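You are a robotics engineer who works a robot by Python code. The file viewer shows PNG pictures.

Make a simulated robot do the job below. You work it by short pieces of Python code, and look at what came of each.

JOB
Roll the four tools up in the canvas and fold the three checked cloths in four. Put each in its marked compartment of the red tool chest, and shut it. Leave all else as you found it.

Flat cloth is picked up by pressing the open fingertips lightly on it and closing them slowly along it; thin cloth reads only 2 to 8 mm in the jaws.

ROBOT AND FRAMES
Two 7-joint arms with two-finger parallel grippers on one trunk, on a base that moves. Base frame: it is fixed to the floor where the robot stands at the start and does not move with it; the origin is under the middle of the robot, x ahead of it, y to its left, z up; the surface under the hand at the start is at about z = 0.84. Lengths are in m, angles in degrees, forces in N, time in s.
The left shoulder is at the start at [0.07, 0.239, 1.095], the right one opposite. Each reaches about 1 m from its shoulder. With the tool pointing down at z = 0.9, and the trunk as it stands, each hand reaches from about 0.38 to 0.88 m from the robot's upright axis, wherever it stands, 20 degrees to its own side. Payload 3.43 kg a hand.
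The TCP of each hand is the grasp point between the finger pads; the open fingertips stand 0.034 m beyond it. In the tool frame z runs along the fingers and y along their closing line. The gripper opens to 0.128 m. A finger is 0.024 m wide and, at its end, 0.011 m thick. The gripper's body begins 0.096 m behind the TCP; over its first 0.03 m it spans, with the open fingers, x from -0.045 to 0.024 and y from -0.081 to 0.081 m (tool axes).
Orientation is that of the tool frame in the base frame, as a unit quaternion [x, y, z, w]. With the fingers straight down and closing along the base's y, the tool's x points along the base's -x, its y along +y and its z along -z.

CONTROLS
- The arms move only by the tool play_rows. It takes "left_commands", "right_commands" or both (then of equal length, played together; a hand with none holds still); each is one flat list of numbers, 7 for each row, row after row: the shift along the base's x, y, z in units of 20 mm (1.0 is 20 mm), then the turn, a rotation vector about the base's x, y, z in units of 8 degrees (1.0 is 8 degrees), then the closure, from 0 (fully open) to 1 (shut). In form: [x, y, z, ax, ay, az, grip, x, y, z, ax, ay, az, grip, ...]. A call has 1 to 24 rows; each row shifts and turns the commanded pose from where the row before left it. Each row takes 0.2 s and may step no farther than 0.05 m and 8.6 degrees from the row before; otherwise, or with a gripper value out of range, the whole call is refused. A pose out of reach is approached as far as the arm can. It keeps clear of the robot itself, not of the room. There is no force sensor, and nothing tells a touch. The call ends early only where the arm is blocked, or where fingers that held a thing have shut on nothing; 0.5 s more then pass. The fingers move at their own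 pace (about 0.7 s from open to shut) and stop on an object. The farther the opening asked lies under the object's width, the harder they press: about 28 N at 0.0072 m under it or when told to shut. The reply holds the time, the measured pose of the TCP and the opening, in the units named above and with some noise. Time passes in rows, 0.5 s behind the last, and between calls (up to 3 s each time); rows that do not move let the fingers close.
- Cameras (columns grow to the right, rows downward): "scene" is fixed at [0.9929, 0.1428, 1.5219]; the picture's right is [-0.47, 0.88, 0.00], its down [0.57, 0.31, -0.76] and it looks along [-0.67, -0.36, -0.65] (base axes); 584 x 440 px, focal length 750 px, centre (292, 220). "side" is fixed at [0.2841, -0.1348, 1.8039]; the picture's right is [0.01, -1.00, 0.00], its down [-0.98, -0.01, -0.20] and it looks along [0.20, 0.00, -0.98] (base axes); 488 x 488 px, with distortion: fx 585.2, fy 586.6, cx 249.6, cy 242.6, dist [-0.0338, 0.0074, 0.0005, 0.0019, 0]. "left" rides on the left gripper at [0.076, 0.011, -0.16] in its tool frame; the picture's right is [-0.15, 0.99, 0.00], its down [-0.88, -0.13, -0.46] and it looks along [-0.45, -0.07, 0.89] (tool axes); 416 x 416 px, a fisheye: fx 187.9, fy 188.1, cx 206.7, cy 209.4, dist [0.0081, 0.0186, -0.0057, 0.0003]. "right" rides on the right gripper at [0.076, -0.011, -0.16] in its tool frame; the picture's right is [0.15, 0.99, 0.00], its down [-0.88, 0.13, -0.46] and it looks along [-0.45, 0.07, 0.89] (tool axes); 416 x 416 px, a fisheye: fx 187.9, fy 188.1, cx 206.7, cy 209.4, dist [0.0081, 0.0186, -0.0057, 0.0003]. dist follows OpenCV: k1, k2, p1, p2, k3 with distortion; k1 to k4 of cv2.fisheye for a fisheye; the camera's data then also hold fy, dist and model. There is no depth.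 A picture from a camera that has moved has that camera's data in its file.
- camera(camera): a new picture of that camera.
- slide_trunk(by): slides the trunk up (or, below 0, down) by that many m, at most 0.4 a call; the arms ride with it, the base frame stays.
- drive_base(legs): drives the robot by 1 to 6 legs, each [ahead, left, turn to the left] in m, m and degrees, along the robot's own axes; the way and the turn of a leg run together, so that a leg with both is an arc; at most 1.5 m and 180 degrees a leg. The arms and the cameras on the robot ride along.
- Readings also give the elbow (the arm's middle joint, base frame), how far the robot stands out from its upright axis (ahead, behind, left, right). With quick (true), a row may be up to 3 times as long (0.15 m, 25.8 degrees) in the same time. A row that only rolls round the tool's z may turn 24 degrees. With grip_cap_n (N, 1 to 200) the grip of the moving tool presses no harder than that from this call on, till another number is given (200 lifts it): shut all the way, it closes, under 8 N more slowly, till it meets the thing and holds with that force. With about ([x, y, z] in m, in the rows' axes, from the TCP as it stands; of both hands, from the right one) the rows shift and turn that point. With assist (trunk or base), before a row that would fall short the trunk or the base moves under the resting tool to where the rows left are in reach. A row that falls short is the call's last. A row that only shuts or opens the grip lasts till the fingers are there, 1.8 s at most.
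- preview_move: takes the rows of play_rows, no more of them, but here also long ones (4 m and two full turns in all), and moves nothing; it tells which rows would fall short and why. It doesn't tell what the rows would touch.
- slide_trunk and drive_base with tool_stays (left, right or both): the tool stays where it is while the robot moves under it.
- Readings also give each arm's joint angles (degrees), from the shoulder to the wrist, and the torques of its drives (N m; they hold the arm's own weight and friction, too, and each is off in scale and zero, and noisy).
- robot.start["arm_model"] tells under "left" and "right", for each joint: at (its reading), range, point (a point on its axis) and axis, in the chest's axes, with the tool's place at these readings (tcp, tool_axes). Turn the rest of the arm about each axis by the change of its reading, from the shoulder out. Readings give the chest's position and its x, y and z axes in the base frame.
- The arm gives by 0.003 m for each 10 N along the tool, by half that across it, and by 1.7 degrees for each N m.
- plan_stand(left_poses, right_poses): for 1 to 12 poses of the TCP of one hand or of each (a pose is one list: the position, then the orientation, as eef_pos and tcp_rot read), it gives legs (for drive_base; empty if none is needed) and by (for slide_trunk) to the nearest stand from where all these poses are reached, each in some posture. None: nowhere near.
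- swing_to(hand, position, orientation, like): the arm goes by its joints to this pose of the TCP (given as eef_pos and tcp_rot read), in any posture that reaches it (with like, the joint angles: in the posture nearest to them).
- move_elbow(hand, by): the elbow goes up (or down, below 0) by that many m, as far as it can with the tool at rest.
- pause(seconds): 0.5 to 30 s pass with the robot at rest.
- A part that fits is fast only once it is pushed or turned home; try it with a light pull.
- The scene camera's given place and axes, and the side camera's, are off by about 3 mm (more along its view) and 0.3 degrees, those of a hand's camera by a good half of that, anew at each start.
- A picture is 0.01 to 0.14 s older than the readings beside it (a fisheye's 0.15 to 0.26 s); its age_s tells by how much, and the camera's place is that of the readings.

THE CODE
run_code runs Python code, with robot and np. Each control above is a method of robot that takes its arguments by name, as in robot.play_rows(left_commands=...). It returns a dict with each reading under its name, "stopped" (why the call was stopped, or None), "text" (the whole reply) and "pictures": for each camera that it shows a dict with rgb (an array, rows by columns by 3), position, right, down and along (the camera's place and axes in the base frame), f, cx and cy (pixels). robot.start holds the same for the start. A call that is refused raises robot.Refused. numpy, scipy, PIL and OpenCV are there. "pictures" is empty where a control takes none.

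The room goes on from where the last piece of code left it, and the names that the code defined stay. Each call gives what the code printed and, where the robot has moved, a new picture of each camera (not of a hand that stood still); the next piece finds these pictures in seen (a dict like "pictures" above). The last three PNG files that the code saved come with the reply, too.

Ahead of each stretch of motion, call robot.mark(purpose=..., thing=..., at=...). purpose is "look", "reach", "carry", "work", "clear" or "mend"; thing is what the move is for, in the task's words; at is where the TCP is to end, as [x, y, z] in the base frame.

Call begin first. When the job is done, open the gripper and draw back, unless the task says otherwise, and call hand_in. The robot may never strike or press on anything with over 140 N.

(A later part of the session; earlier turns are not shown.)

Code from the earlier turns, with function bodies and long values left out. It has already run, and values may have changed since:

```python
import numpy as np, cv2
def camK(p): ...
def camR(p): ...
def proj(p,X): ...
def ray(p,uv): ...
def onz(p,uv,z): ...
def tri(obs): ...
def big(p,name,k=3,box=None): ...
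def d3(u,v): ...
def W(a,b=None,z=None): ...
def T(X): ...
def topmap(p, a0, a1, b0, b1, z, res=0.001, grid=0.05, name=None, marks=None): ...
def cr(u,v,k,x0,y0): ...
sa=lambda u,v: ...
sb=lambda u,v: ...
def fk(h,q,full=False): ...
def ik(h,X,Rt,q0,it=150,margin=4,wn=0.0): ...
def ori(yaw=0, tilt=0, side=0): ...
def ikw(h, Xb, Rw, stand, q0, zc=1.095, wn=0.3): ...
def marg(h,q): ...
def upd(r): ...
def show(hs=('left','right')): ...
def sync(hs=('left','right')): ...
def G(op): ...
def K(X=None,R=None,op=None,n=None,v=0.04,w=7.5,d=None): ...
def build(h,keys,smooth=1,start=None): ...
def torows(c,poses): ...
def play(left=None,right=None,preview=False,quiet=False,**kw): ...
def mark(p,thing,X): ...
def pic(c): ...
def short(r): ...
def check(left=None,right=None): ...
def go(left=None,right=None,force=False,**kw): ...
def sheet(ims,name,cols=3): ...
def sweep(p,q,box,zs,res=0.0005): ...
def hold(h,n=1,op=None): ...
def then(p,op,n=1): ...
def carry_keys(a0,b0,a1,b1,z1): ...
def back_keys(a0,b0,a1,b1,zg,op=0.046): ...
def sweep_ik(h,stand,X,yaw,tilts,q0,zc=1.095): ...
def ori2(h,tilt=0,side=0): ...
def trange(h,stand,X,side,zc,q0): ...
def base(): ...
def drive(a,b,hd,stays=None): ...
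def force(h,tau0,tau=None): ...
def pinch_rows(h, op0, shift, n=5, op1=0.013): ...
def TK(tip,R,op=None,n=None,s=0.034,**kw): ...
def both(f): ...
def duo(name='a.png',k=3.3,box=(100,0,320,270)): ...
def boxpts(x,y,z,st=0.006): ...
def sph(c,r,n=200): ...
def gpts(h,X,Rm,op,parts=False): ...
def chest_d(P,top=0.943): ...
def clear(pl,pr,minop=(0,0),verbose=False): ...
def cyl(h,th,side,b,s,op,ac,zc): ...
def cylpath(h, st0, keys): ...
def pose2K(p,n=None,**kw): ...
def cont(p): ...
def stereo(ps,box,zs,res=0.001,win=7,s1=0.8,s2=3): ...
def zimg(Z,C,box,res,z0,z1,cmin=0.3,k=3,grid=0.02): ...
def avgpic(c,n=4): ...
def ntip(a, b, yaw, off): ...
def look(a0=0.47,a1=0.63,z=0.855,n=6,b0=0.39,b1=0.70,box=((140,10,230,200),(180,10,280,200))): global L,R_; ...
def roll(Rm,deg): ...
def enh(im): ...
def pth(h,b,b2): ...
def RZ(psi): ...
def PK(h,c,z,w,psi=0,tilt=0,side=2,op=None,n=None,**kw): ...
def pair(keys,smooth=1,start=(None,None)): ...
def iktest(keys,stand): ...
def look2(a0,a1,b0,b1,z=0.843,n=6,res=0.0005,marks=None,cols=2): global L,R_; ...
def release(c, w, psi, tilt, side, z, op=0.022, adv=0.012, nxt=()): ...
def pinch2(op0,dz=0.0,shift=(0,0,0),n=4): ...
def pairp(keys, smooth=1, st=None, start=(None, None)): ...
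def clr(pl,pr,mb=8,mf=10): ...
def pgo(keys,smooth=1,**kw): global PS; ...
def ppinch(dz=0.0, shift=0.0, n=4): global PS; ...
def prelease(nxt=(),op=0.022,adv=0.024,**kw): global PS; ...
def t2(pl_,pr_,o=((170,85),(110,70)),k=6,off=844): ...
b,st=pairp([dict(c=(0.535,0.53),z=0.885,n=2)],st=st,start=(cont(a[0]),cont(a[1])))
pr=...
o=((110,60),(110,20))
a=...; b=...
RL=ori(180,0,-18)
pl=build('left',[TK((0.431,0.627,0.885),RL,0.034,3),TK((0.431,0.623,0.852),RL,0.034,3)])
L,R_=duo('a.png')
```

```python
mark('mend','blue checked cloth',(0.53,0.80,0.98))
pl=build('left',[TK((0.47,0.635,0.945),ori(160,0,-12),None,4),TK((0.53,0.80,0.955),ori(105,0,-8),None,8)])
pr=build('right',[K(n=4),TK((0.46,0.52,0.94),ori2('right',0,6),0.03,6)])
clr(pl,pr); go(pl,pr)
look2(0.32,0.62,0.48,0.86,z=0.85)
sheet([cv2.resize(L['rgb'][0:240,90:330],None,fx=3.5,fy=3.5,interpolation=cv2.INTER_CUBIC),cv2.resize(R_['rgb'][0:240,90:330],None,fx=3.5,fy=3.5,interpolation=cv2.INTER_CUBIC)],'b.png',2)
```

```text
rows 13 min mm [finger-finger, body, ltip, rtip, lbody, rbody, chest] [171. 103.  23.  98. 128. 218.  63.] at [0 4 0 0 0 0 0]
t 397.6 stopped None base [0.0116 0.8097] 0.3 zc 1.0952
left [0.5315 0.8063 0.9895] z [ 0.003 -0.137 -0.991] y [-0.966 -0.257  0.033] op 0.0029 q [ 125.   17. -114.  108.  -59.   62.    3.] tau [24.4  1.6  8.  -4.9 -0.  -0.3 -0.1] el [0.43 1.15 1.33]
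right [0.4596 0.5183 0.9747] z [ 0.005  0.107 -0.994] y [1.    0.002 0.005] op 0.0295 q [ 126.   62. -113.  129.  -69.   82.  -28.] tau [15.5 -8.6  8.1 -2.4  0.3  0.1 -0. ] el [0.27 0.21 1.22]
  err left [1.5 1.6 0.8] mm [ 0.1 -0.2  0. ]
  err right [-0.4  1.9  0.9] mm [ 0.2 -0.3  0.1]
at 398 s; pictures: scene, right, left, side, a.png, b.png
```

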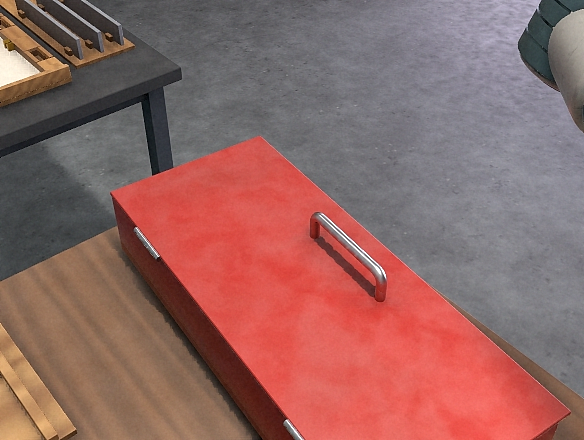

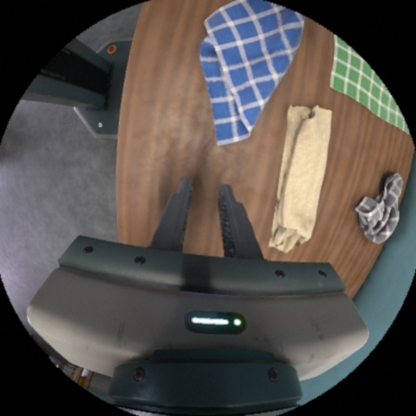

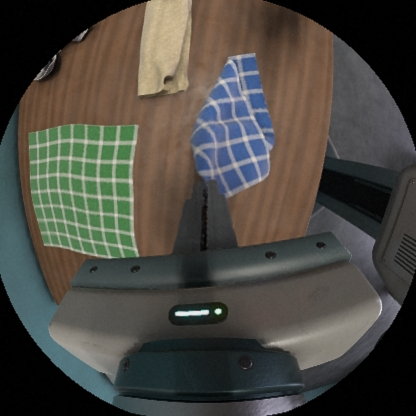

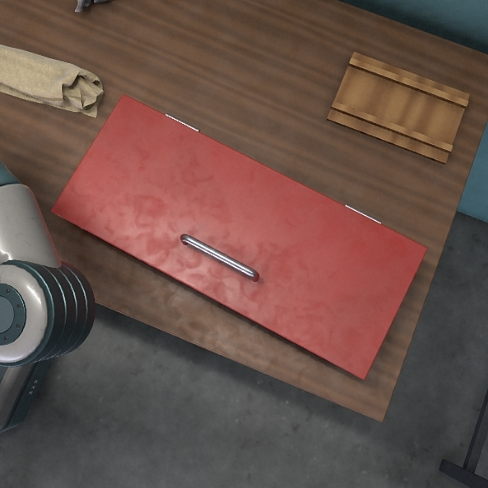

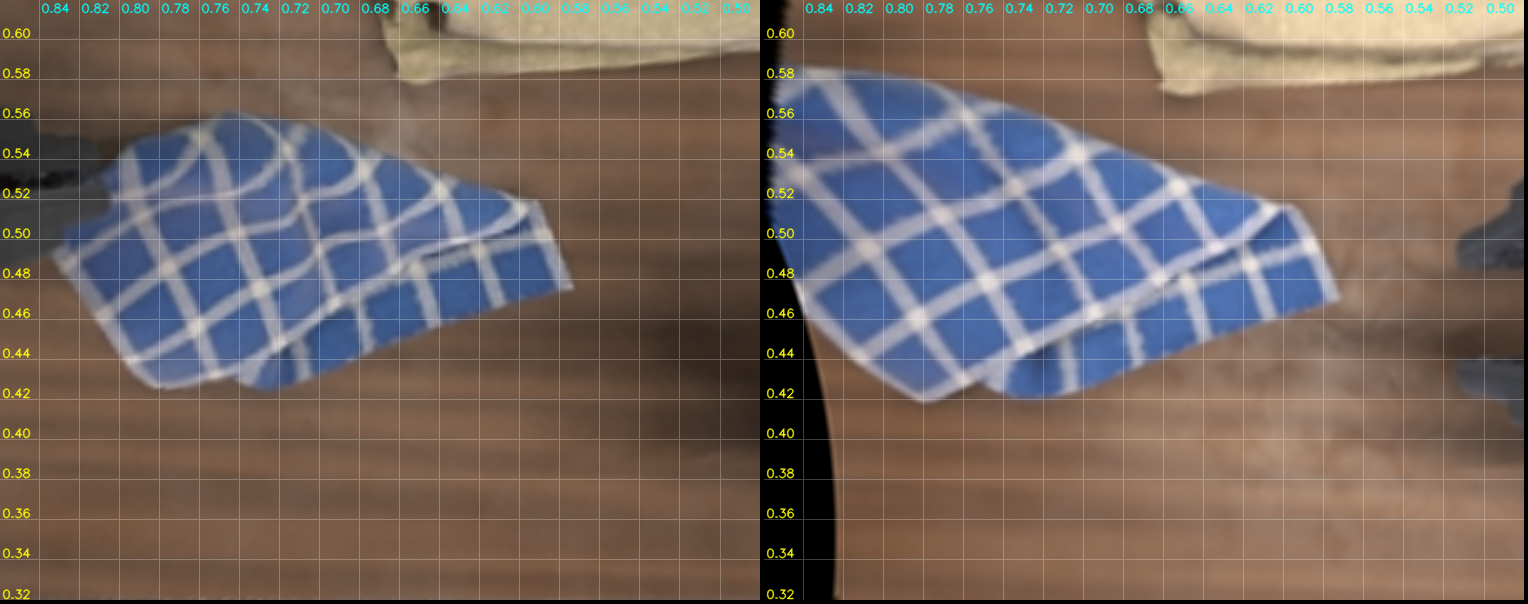

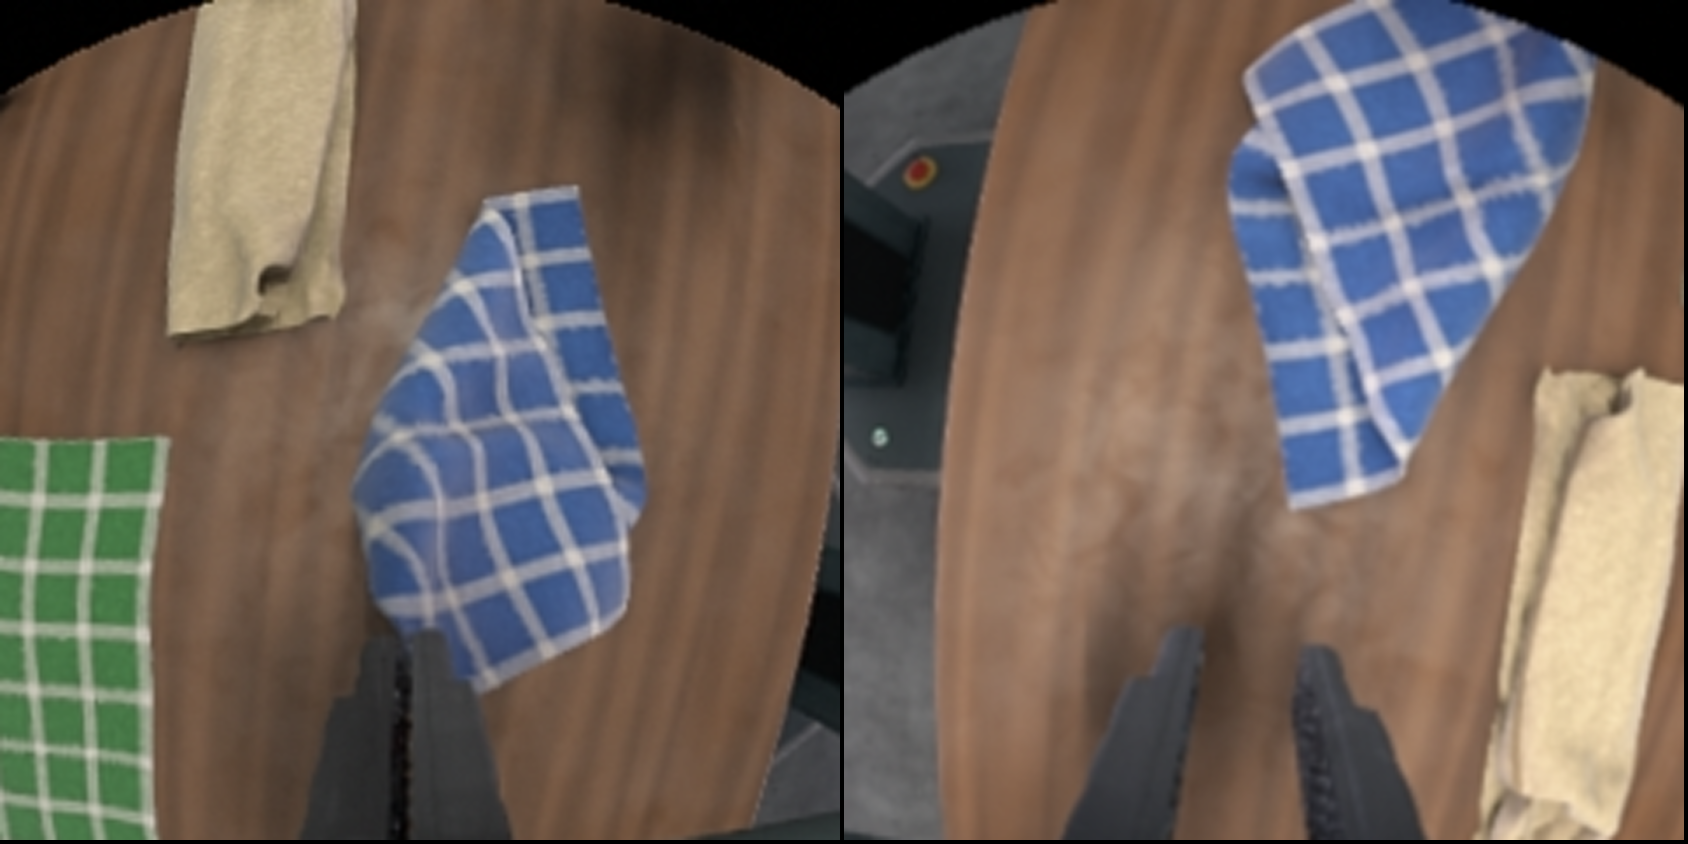

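```python
mark('mend','blue checked cloth corners',(0.46,0.69,0.93))
pl=build('left',[TK((0.55,0.875,0.875),ori(100,0,-8),None,5)])
pl+=build('left',[K(op=0.025,n=3)],smooth=0,start=cont(pl))
pl+=build('left',[K(d=(0,0.005,0.04),n=2),TK((0.47,0.815,0.92),ori(80,0,-5),0.03,4)],start=cont(pl))
pr=build('right',[K(n=4),TK((0.485,0.583,0.90),ori(-160,0,0),0.03,10)])
clr(pl,pr); go(pl,pr)
look2(0.36,0.62,0.52,0.92,z=0.843,cols=1)
```

```text
rows 16 min mm [finger-finger, body, ltip, rtip, lbody, rbody, chest] [182.  79.  33.  60. 157. 190. 154.] at [15 15  8 14  5 14  0]
t 402.1 stopped None base [0.0116 0.8097] 0.3 zc 1.095
left [0.4709 0.8193 0.955 ] z [ 0.002 -0.084 -0.996] y [-0.985  0.174 -0.016] op 0.0306 q [ 124.   17. -113.  120.  -66.   61.  -10.] tau [23.7  1.4  9.2 -4.1  0.  -0.3 -0.1] el [0.44 1.15 1.32]
right [0.4849 0.5851 0.9349] z [ 0.001 -0.002 -1.   ] y [ 0.345 -0.939  0.002] op 0.0295 q [ 126.   46. -122.  128.  -73.   72.   52.] tau [19.3 -6.3  8.1 -1.8  0.1  0.2 -0. ] el [0.35 0.29 1.27]
  err left [0.9 1.3 1.1] mm [ 0.2 -0.1 -0. ]
  err right [-0.1  2.1  0.9] mm [-0.1 -0.   0.2]
at 402 s; pictures: scene, right, left, side, a.png
```

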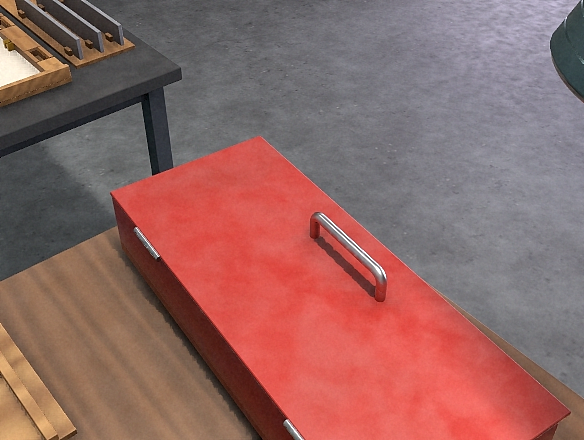

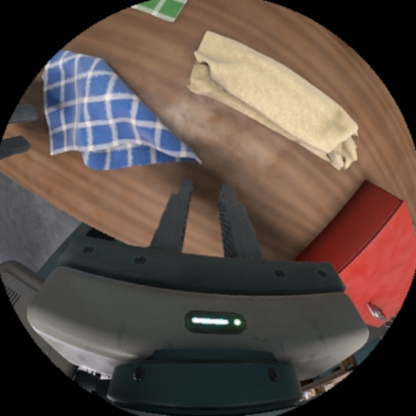

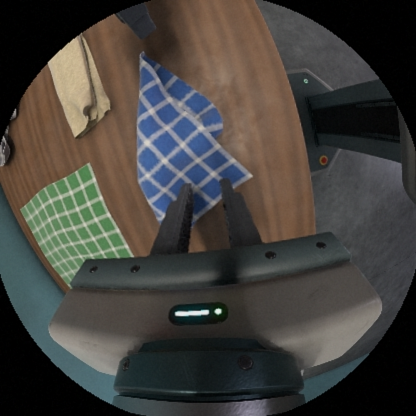

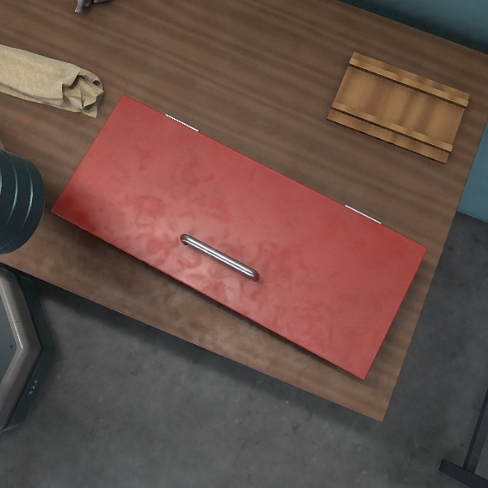

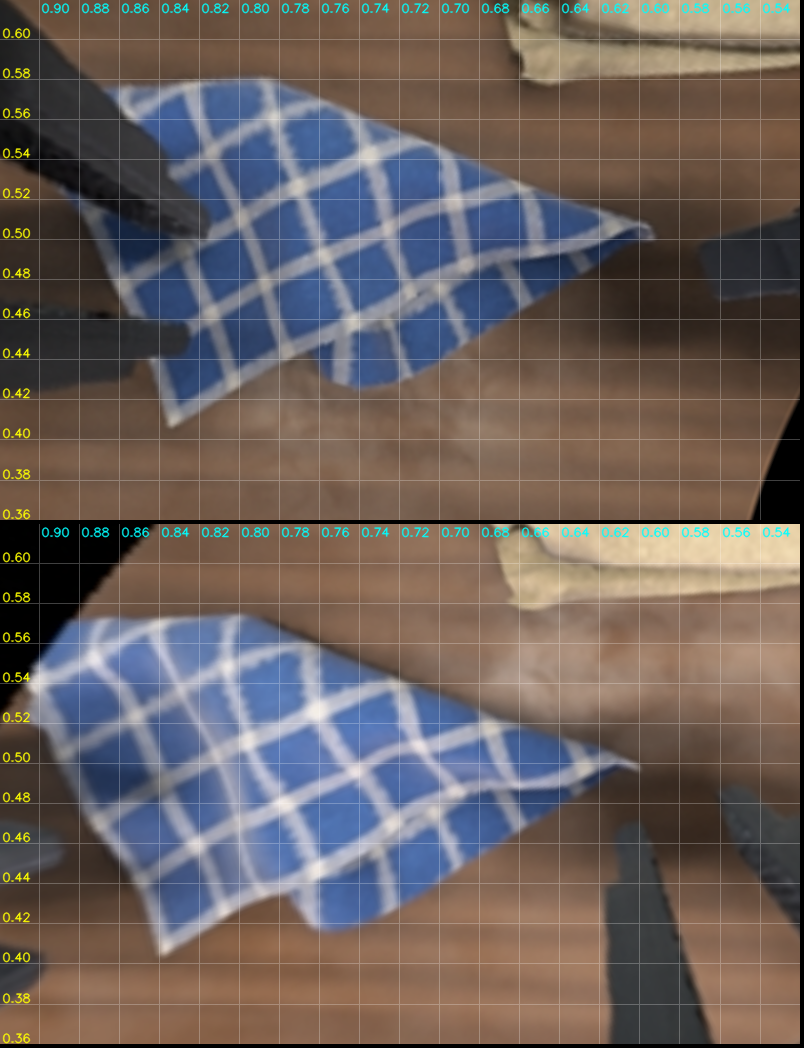

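```python
mark('mend','blue checked cloth corners',(0.46,0.72,0.875))
RL=ori(120,0,-2); RR=ori2('right',0,2)
pl=build('left',[TK((0.4215,0.8295,0.865),RL,0.03,7),TK((0.4215,0.8295,0.8395),RL,0.03,3)])
pr=build('right',[TK((0.502,0.611,0.875),RR,0.038,8),TK((0.502,0.613,0.839),RR,0.038,3)])
clr(pl,pr); go(pl,pr,quiet=True)
go(pinch_rows('left',0.03,(0.010,0.006,0),n=4),pinch_rows('right',0.038,(0,0,0),n=4))
L,R_=duo('a.png')
```

```text
rows 12 min mm [finger-finger, body, ltip, rtip, lbody, rbody, chest] [182.  26.  -1.  -1. 127. 127. 180.] at [ 0 11 10 11 10 11  0]
Traceback (most recent call last):
  File "code128", line 5, in <module>
    clr(pl,pr); go(pl,pr,quiet=True)
                ~~^^^^^^^^^^^^^^^^^^
Refused: row 2 steps farther than a row can; nothing moved
at 402 s; pictures: scene, side
```

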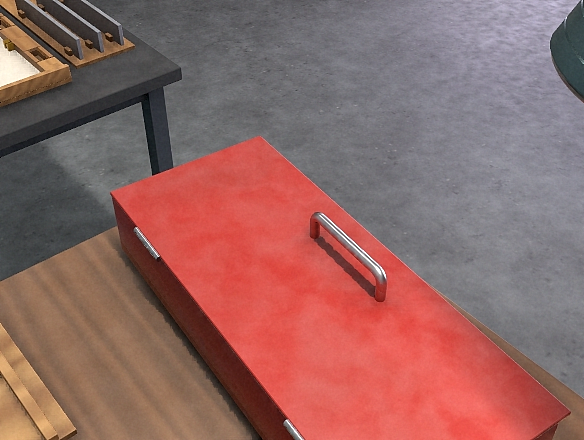

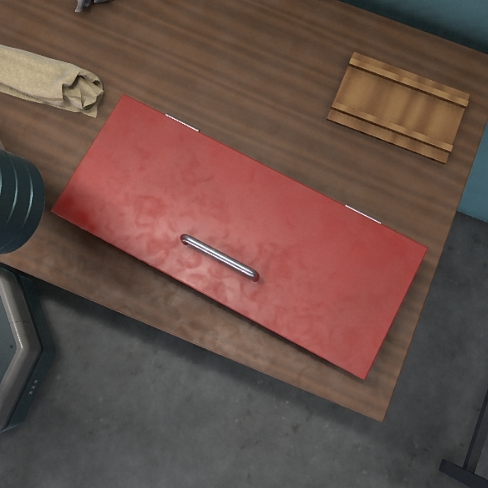

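```python
pl=build('left',[TK((0.4215,0.8295,0.865),RL,0.03,9),TK((0.4215,0.8295,0.8395),RL,0.03,3)])
pr=build('right',[TK((0.502,0.611,0.875),RR,0.038,9),TK((0.502,0.613,0.839),RR,0.038,3)])
clr(pl,pr); go(pl,pr,quiet=True)
go(pinch_rows('left',0.03,(0.010,0.006,0),n=4),pinch_rows('right',0.038,(0,0,0),n=4))
L,R_=duo('a.png')
```

```text
rows 13 min mm [finger-finger, body, ltip, rtip, lbody, rbody, chest] [182.  26.  -1.  -1. 127. 127. 179.] at [ 0 12 12 12 12 12  0]
t 406.6 stopped None base [0.0116 0.8097] 0.3 zc 1.0951
left [0.4328 0.8372 0.8761] z [-0.003 -0.039 -0.999] y [-0.866 -0.499  0.022] op 0.0065 q [ 126.   11. -126.  128.  -74.   47.   40.] tau [20.8  2.6  5.  -2.1 -0.2  0.2 -0.1] el [0.44 1.11 1.33]
right [0.5017 0.6141 0.8742] z [ 0.003  0.029 -1.   ] y [1.    0.002 0.003] op 0.0023 q [ 113.   43. -117.  126.  -82.   70.  -13.] tau [20.9 -4.2  8.2 -0.6  0.2  0.1 -0. ] el [0.39 0.3  1.21]
  err left [1.3 0.5 2.6] mm [-0.2  0.2 -0.1]
  err right [-0.3  2.3  1.2] mm [-0.3 -0.2  0.1]
at 407 s; pictures: scene, right, left, side, a.png
```

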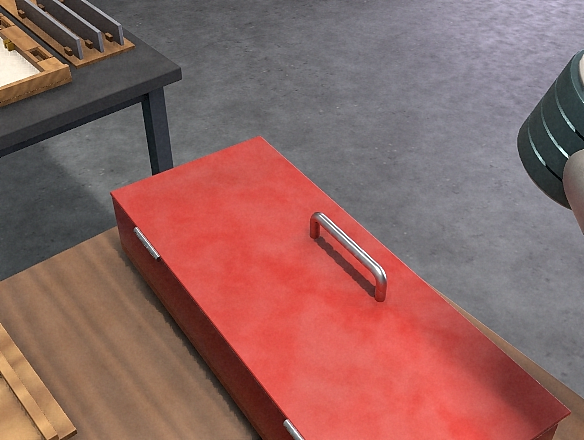

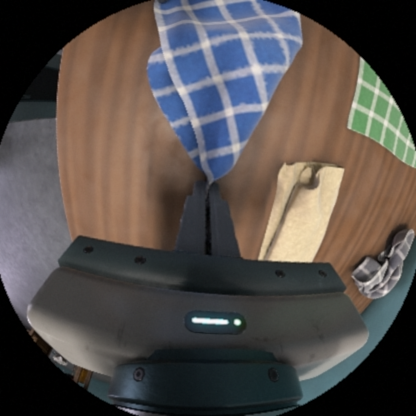

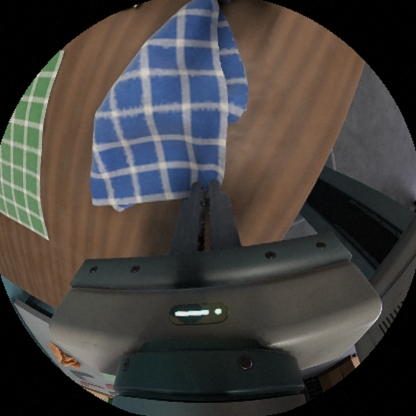

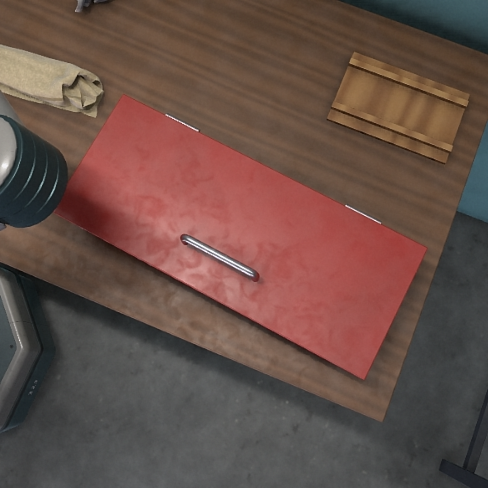

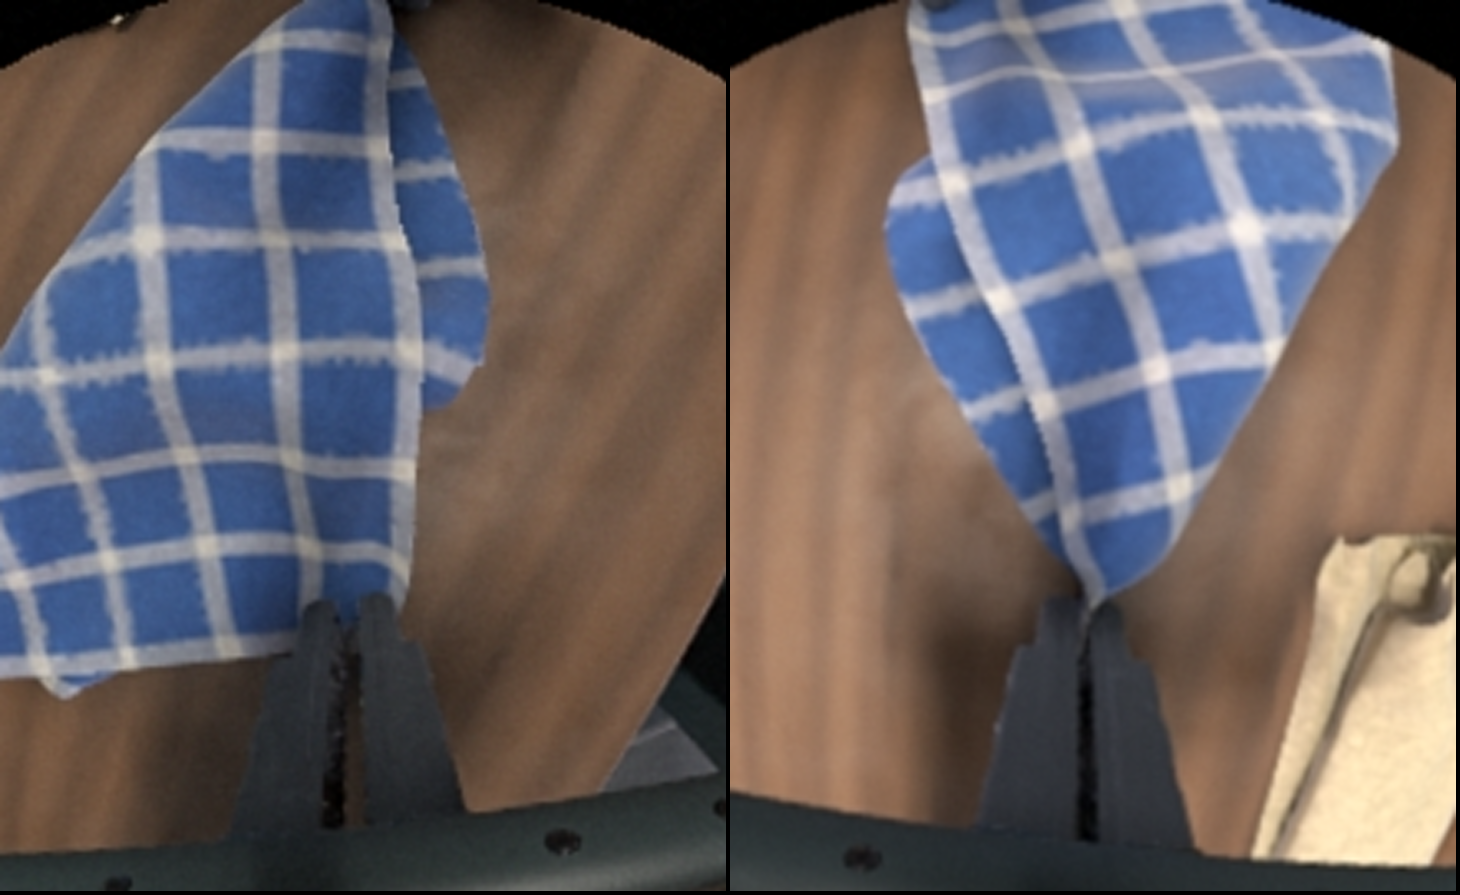

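```python
pl=build('left',[TK((0.445,0.845,0.89),ori(110,0,-2),None,4)])
pr=build('right',[TK((0.495,0.622,0.89),ori(-82,0,2),None,4)])
clr(pl,pr); go(pl,pr)
L,R_=duo('a.png')
```

```text
rows 5 min mm [finger-finger, body, ltip, rtip, lbody, rbody, chest] [202.  22.   5.   5. 134. 134. 218.] at [4 4 0 0 0 0 0]
t 408.1 stopped None base [0.0116 0.8097] 0.3 zc 1.095
left [0.4465 0.8474 0.9249] z [-0.005 -0.035 -0.999] y [-0.94  -0.341  0.016] op 0.0017 q [ 128.   16. -121.  126.  -67.   54.   23.] tau [21.5  1.   7.5 -4.1  0.  -0.1 -0.2] el [0.43 1.15 1.34]
right [0.4948 0.6229 0.9247] z [-0.003  0.034 -0.999] y [0.99  0.141 0.002] op 0.0023 q [ 118.   43. -114.  126.  -75.   74.  -21.] tau [20.1 -4.2  8.2 -2.   0.3  0.2 -0.1] el [0.39 0.3  1.24]
  err left [1.5 1.2 0.9] mm [-0.   0.3 -0. ]
  err right [-0.2  2.1  0.7] mm [-0.   0.2  0.1]
at 408 s; pictures: scene, right, left, side, a.png
```

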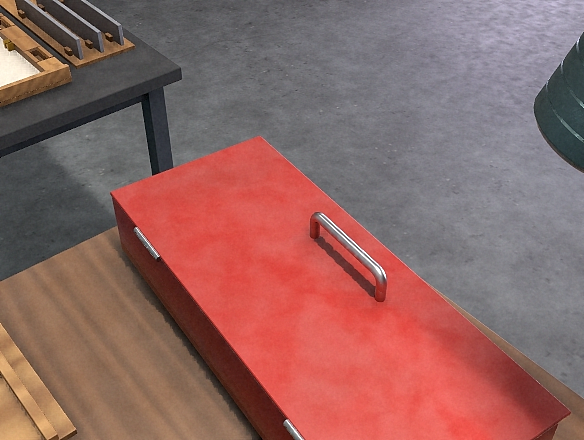

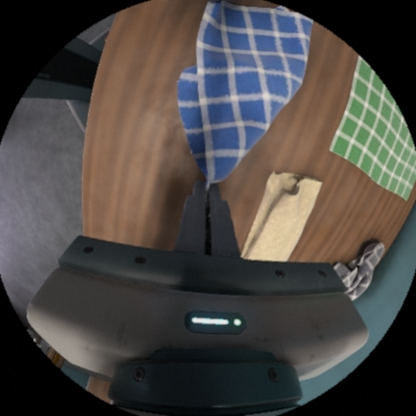

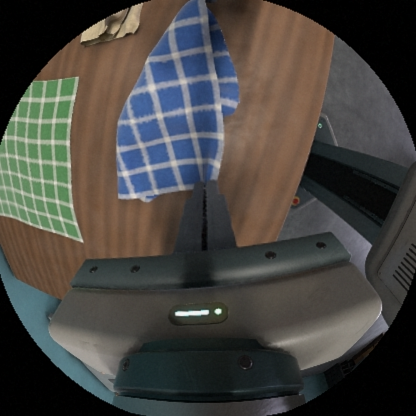

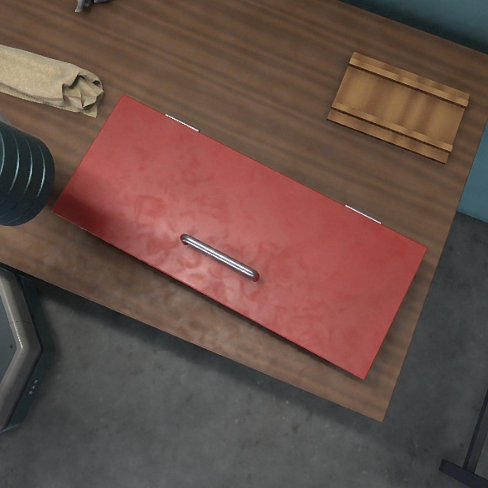

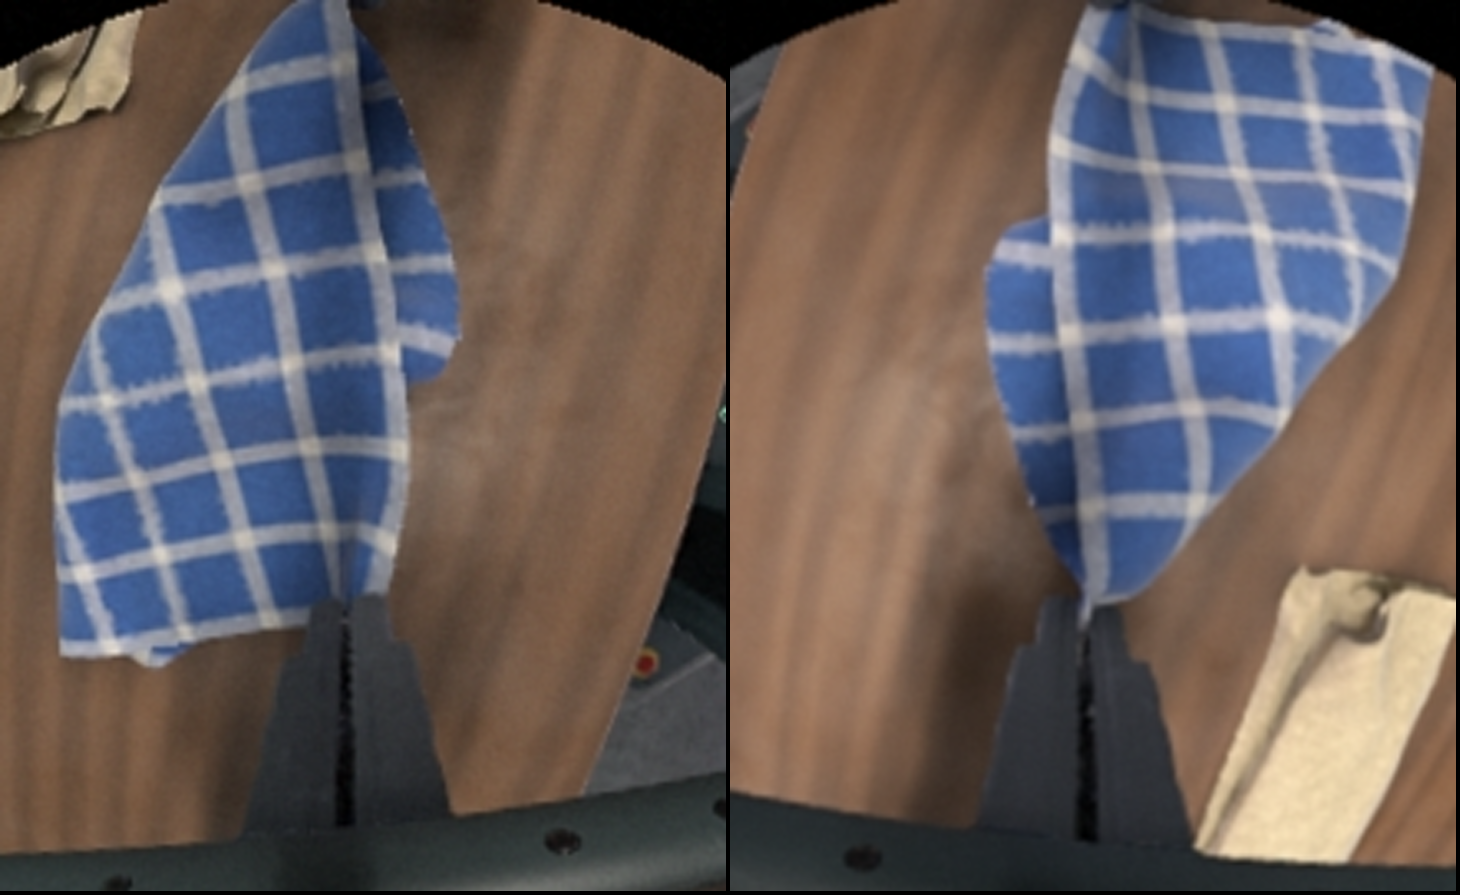

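```python
PS=dict(c=np.array([0.44,0.80]),z=1.0,w=0.119,psi=0,tilt=-3,side=2,op=0)
pl=build('left',[PK('left',n=5,**PS)]); pr=build('right',[PK('right',n=5,**PS)])
(a,b),st=pairp([dict(c=(0.36,0.86),z=1.15,w=0.1215,tilt=-8,n=7)],start=(cont(pl[:-1]),cont(pr[:-1])))
pl=pl[:-1]+a; pr=pr[:-1]+b; clr(pl,pr); go(pl,pr); PS=st
L,R_=duo('a.png',3,(80,0,330,260))
```

```text
rows 13 min mm [finger-finger, body, ltip, rtip, lbody, rbody, chest] [203.  23.  60.  61. 189. 189. 243.] at [0 0 0 0 0 0 0]
t 412.2 stopped None base [0.0116 0.8097] 0.3 zc 1.0946
left [0.3656 0.9836 1.1843] z [-0.135 -0.032 -0.99 ] y [-0.991 -0.005  0.135] op 0.0017 q [ 147.   40. -104.  119.  -33.   93.  -15.] tau [14.9 -6.   6.2 -5.9  0.2 -0.1  0.1] el [0.28 1.31 1.38]
right [0.3651 0.7391 1.1844] z [-0.133  0.035 -0.99 ] y [ 0.991  0.001 -0.133] op 0.0023 q [141.  29. -95. 115. -34.  89.  -6.] tau [15.5 -2.6  5.9 -5.9  0.2  0.  -0. ] el [0.34 0.4  1.4 ]
  err left [0.8 0.9 0.7] mm [ 0.2 -0.3  0.3]
  err right [0.4 1.8 0.8] mm [-0.  -0.3  0.1]
at 413 s; pictures: scene, right, left, side, a.png
```

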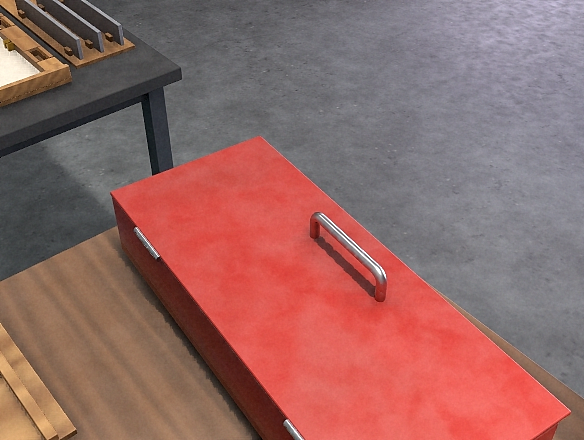

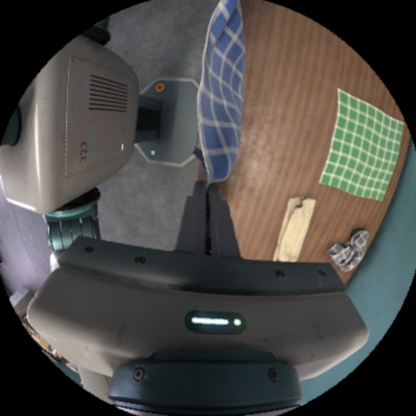

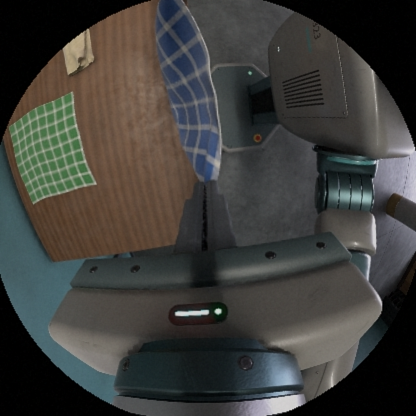

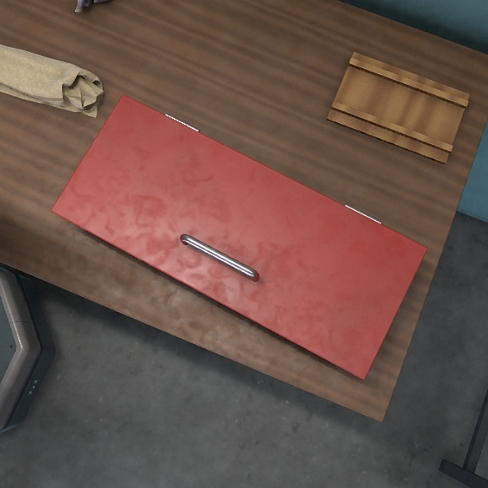

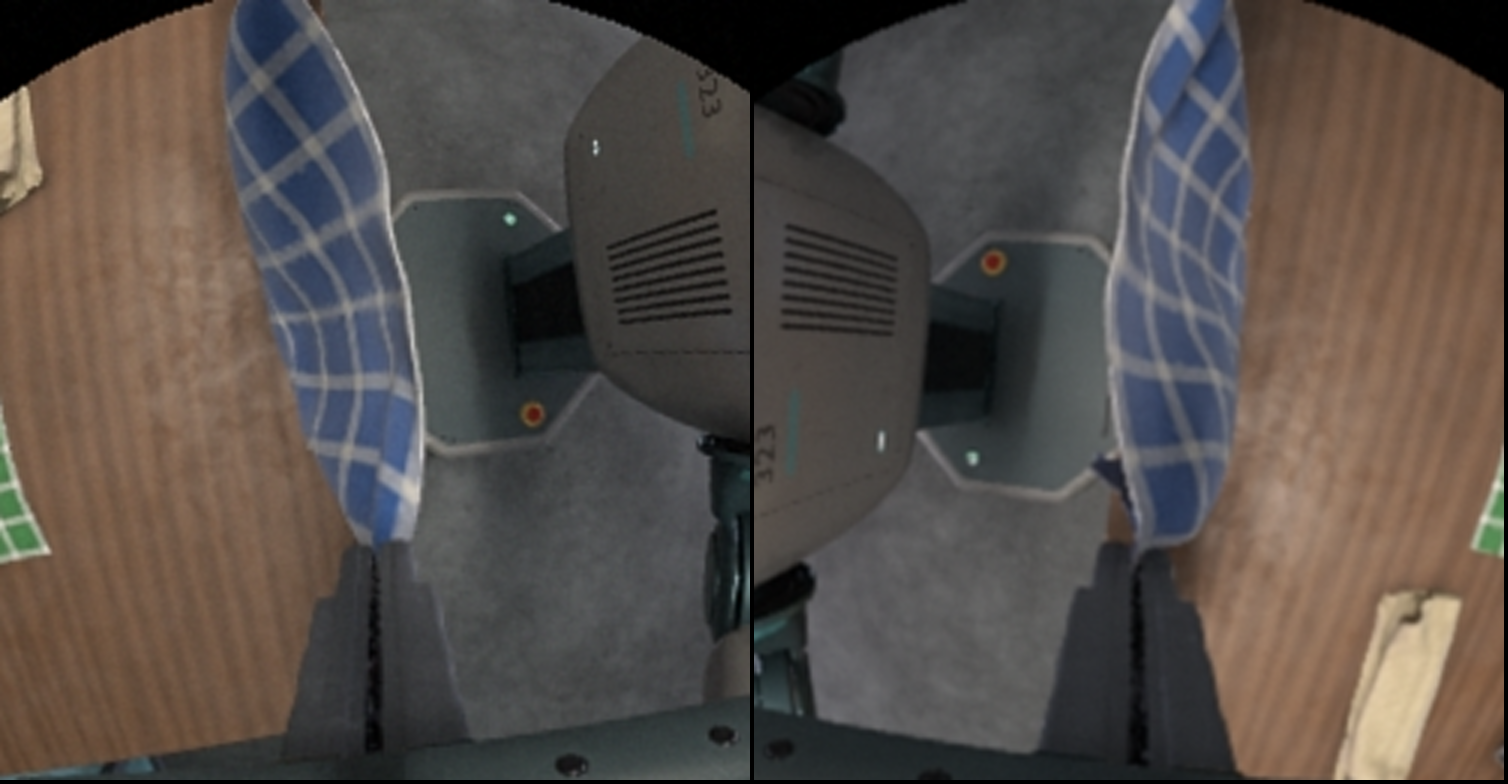

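```python
mark('mend','blue checked cloth',(0.64,0.87,0.89))
pgo([dict(c=(0.355,0.87),z=1.135,n=2),dict(c=(0.385,0.87),z=1.10,tilt=-10,n=2),dict(c=(0.635,0.87),z=0.865,tilt=-22,n=11)])
look2(0.30,0.68,0.69,1.05)
```

```text
rows 16 min mm [finger-finger, body, ltip, rtip, lbody, rbody, chest] [219.  38.  20.  20. 116. 116. 370.] at [ 0  1 15 15 15 15 15]
t 417.2 stopped None base [0.0116 0.8097] 0.3 zc 1.0945
left [0.6484 0.9939 0.8971] z [-0.371 -0.033 -0.928] y [-0.928 -0.001  0.372] op 0.0017 q [ 107.   25. -117.   75.  -54.   90.  -48.] tau [29.6 -0.2  8.6 -2.4  0.1  0.1 -0.1] el [0.47 1.21 1.2 ]
right [0.648  0.7494 0.8975] z [-0.374  0.035 -0.927] y [ 0.927  0.005 -0.374] op 0.0023 q [ 103.   14. -111.   70.  -54.   91.  -40.] tau [28.9 -0.9  8.1 -2.5  0.5  0.3 -0. ] el [0.5  0.5  1.18]
  err left [0.7 1.2 0.6] mm [ 0.1 -0.2  0. ]
  err right [0.2 2.1 1. ] mm [ 0.1 -0.   0.3]
at 417 s; pictures: scene, right, left, side, a.png
```

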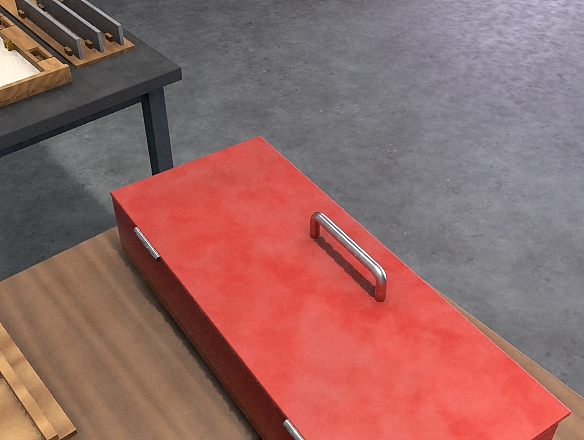

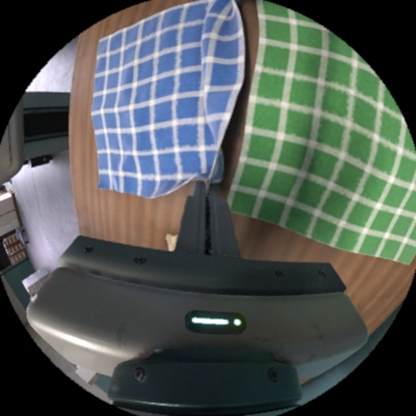

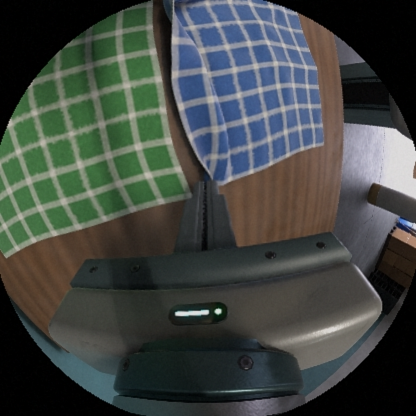

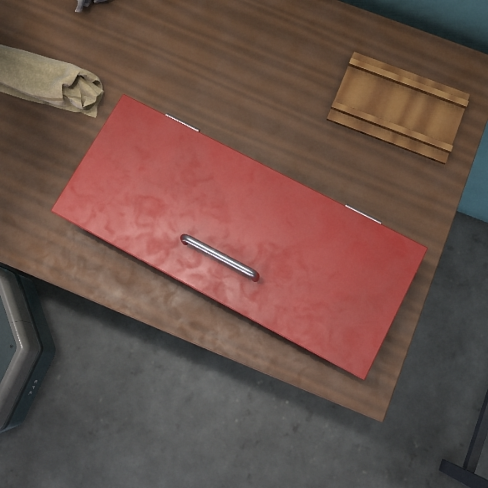

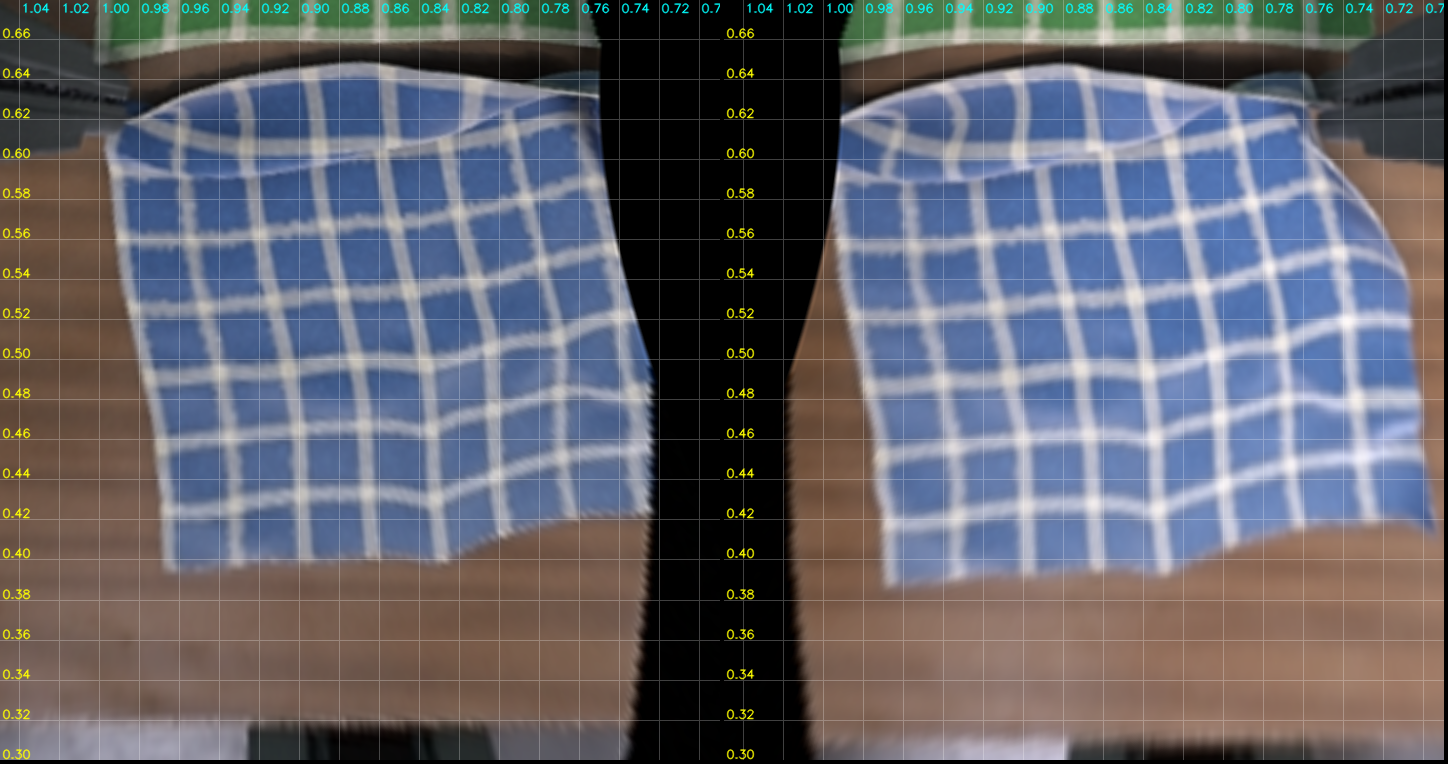

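```python
mark('mend','blue checked cloth',(0.535,0.85,0.94))
prelease([dict(c=(0.535,0.85),z=0.905,w=0.127,tilt=0,psi=3,op=0.03,n=5)],adv=0.008)
look2(0.34,0.68,0.67,1.03)
```

```text
rows 12 min mm [finger-finger, body, ltip, rtip, lbody, rbody, chest] [219.  38.  16.  16. 116. 116. 340.] at [ 0  2  2  2  0  0 11]
t 421.1 stopped None base [0.0116 0.8097] 0.3 zc 1.0949
left [0.5292 0.979  0.9398] z [-0.    -0.038 -0.999] y [-0.999 -0.054  0.002] op 0.0295 q [ 123.   36. -120.  119.  -70.   68.  -15.] tau [24.1 -2.6  8.4 -3.8  0.1  0.  -0.2] el [0.4  1.28 1.28]
right [0.5422 0.7239 0.9398] z [-0.003  0.033 -0.999] y [ 0.998  0.056 -0.001] op 0.0281 q [ 118.   27. -113.  113.  -70.   70.  -16.] tau [22.9 -1.4  8.7 -2.6  0.3  0.2 -0. ] el [0.44 0.41 1.27]
  err left [0.9 1.  0.8] mm [-0.2  0.1  0.1]
  err right [0.5 1.9 0.8] mm [-0.1  0.1  0.2]
at 421 s; pictures: scene, right, left, side, a.png
```

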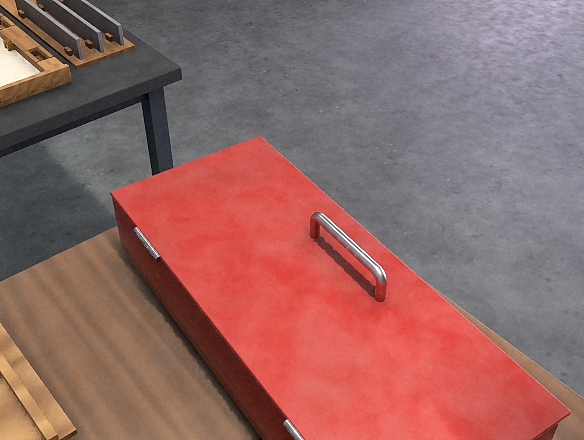

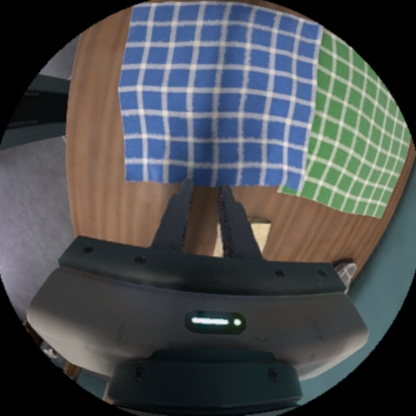

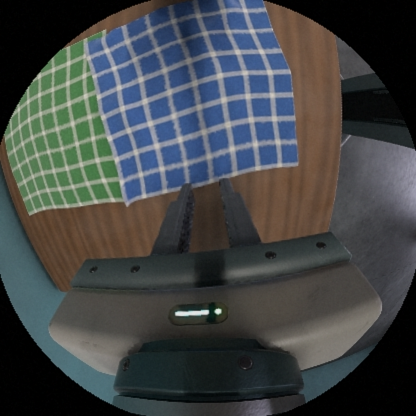

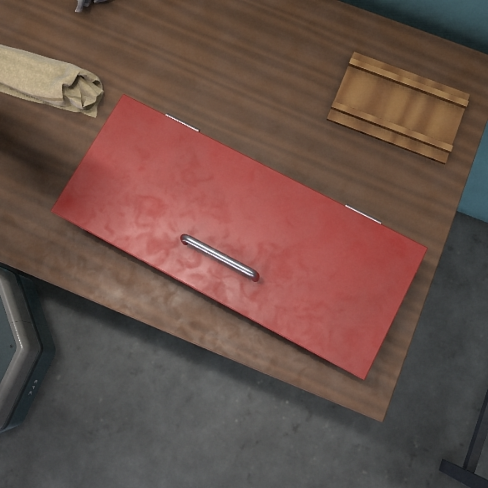

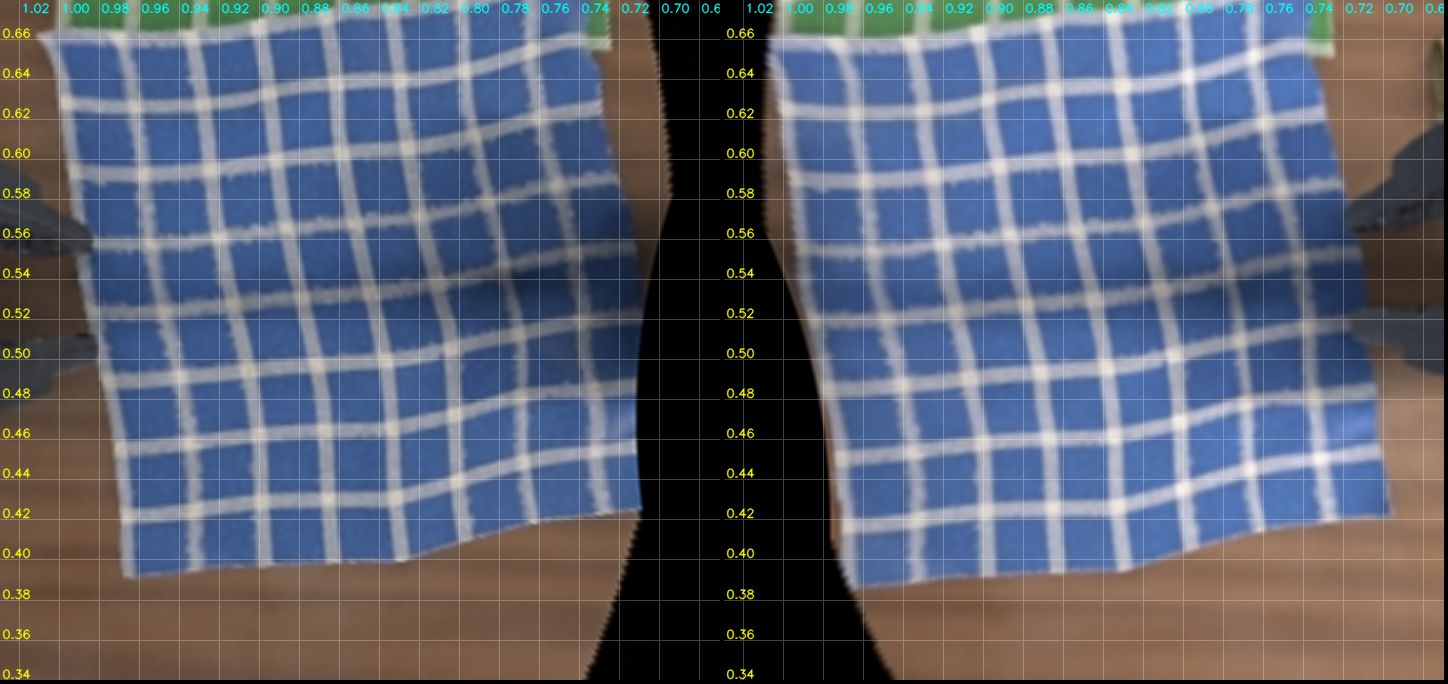

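```python
mark('reach','blue checked cloth',(0.541,0.848,0.874))
pgo([dict(c=(0.5405,0.8465),z=0.862,w=0.1243,psi=7.3,n=2),dict(z=0.8393,n=3)],quiet=True)
ppinch()
L,R_=duo('a.png')
```

```text
rows 6 min mm [finger-finger, body, ltip, rtip, lbody, rbody, chest] [225.  43.  -1.  -1. 128. 128. 329.] at [2 2 5 5 5 5 5]
t 424.3 stopped None base [0.0117 0.8096] 0.3 zc 1.0947
left [0.5256 0.9711 0.8759] z [ 0.008 -0.035 -0.999] y [-0.992 -0.128 -0.003] op 0.0019 q [ 118.   34. -124.  121.  -78.   62.   -5.] tau [21.7 -2.3  6.6 -1.2  0.1 -0.  -0. ] el [0.42 1.27 1.25]
right [0.5567 0.7242 0.8756] z [-0.     0.035 -0.999] y [0.992 0.128 0.004] op 0.0 q [ 112.   26. -117.  112.  -76.   66.  -19.] tau [20.8 -1.3  7.  -0.9  0.3  0.2  0.1] el [0.46 0.41 1.23]
  err left [1.  0.1 2.6] mm [ 0.  -0.2  0.1]
  err right [0.2 2.1 2.3] mm [ 0.  -0.2  0.1]
at 424 s; pictures: scene, right, left, side, a.png
```

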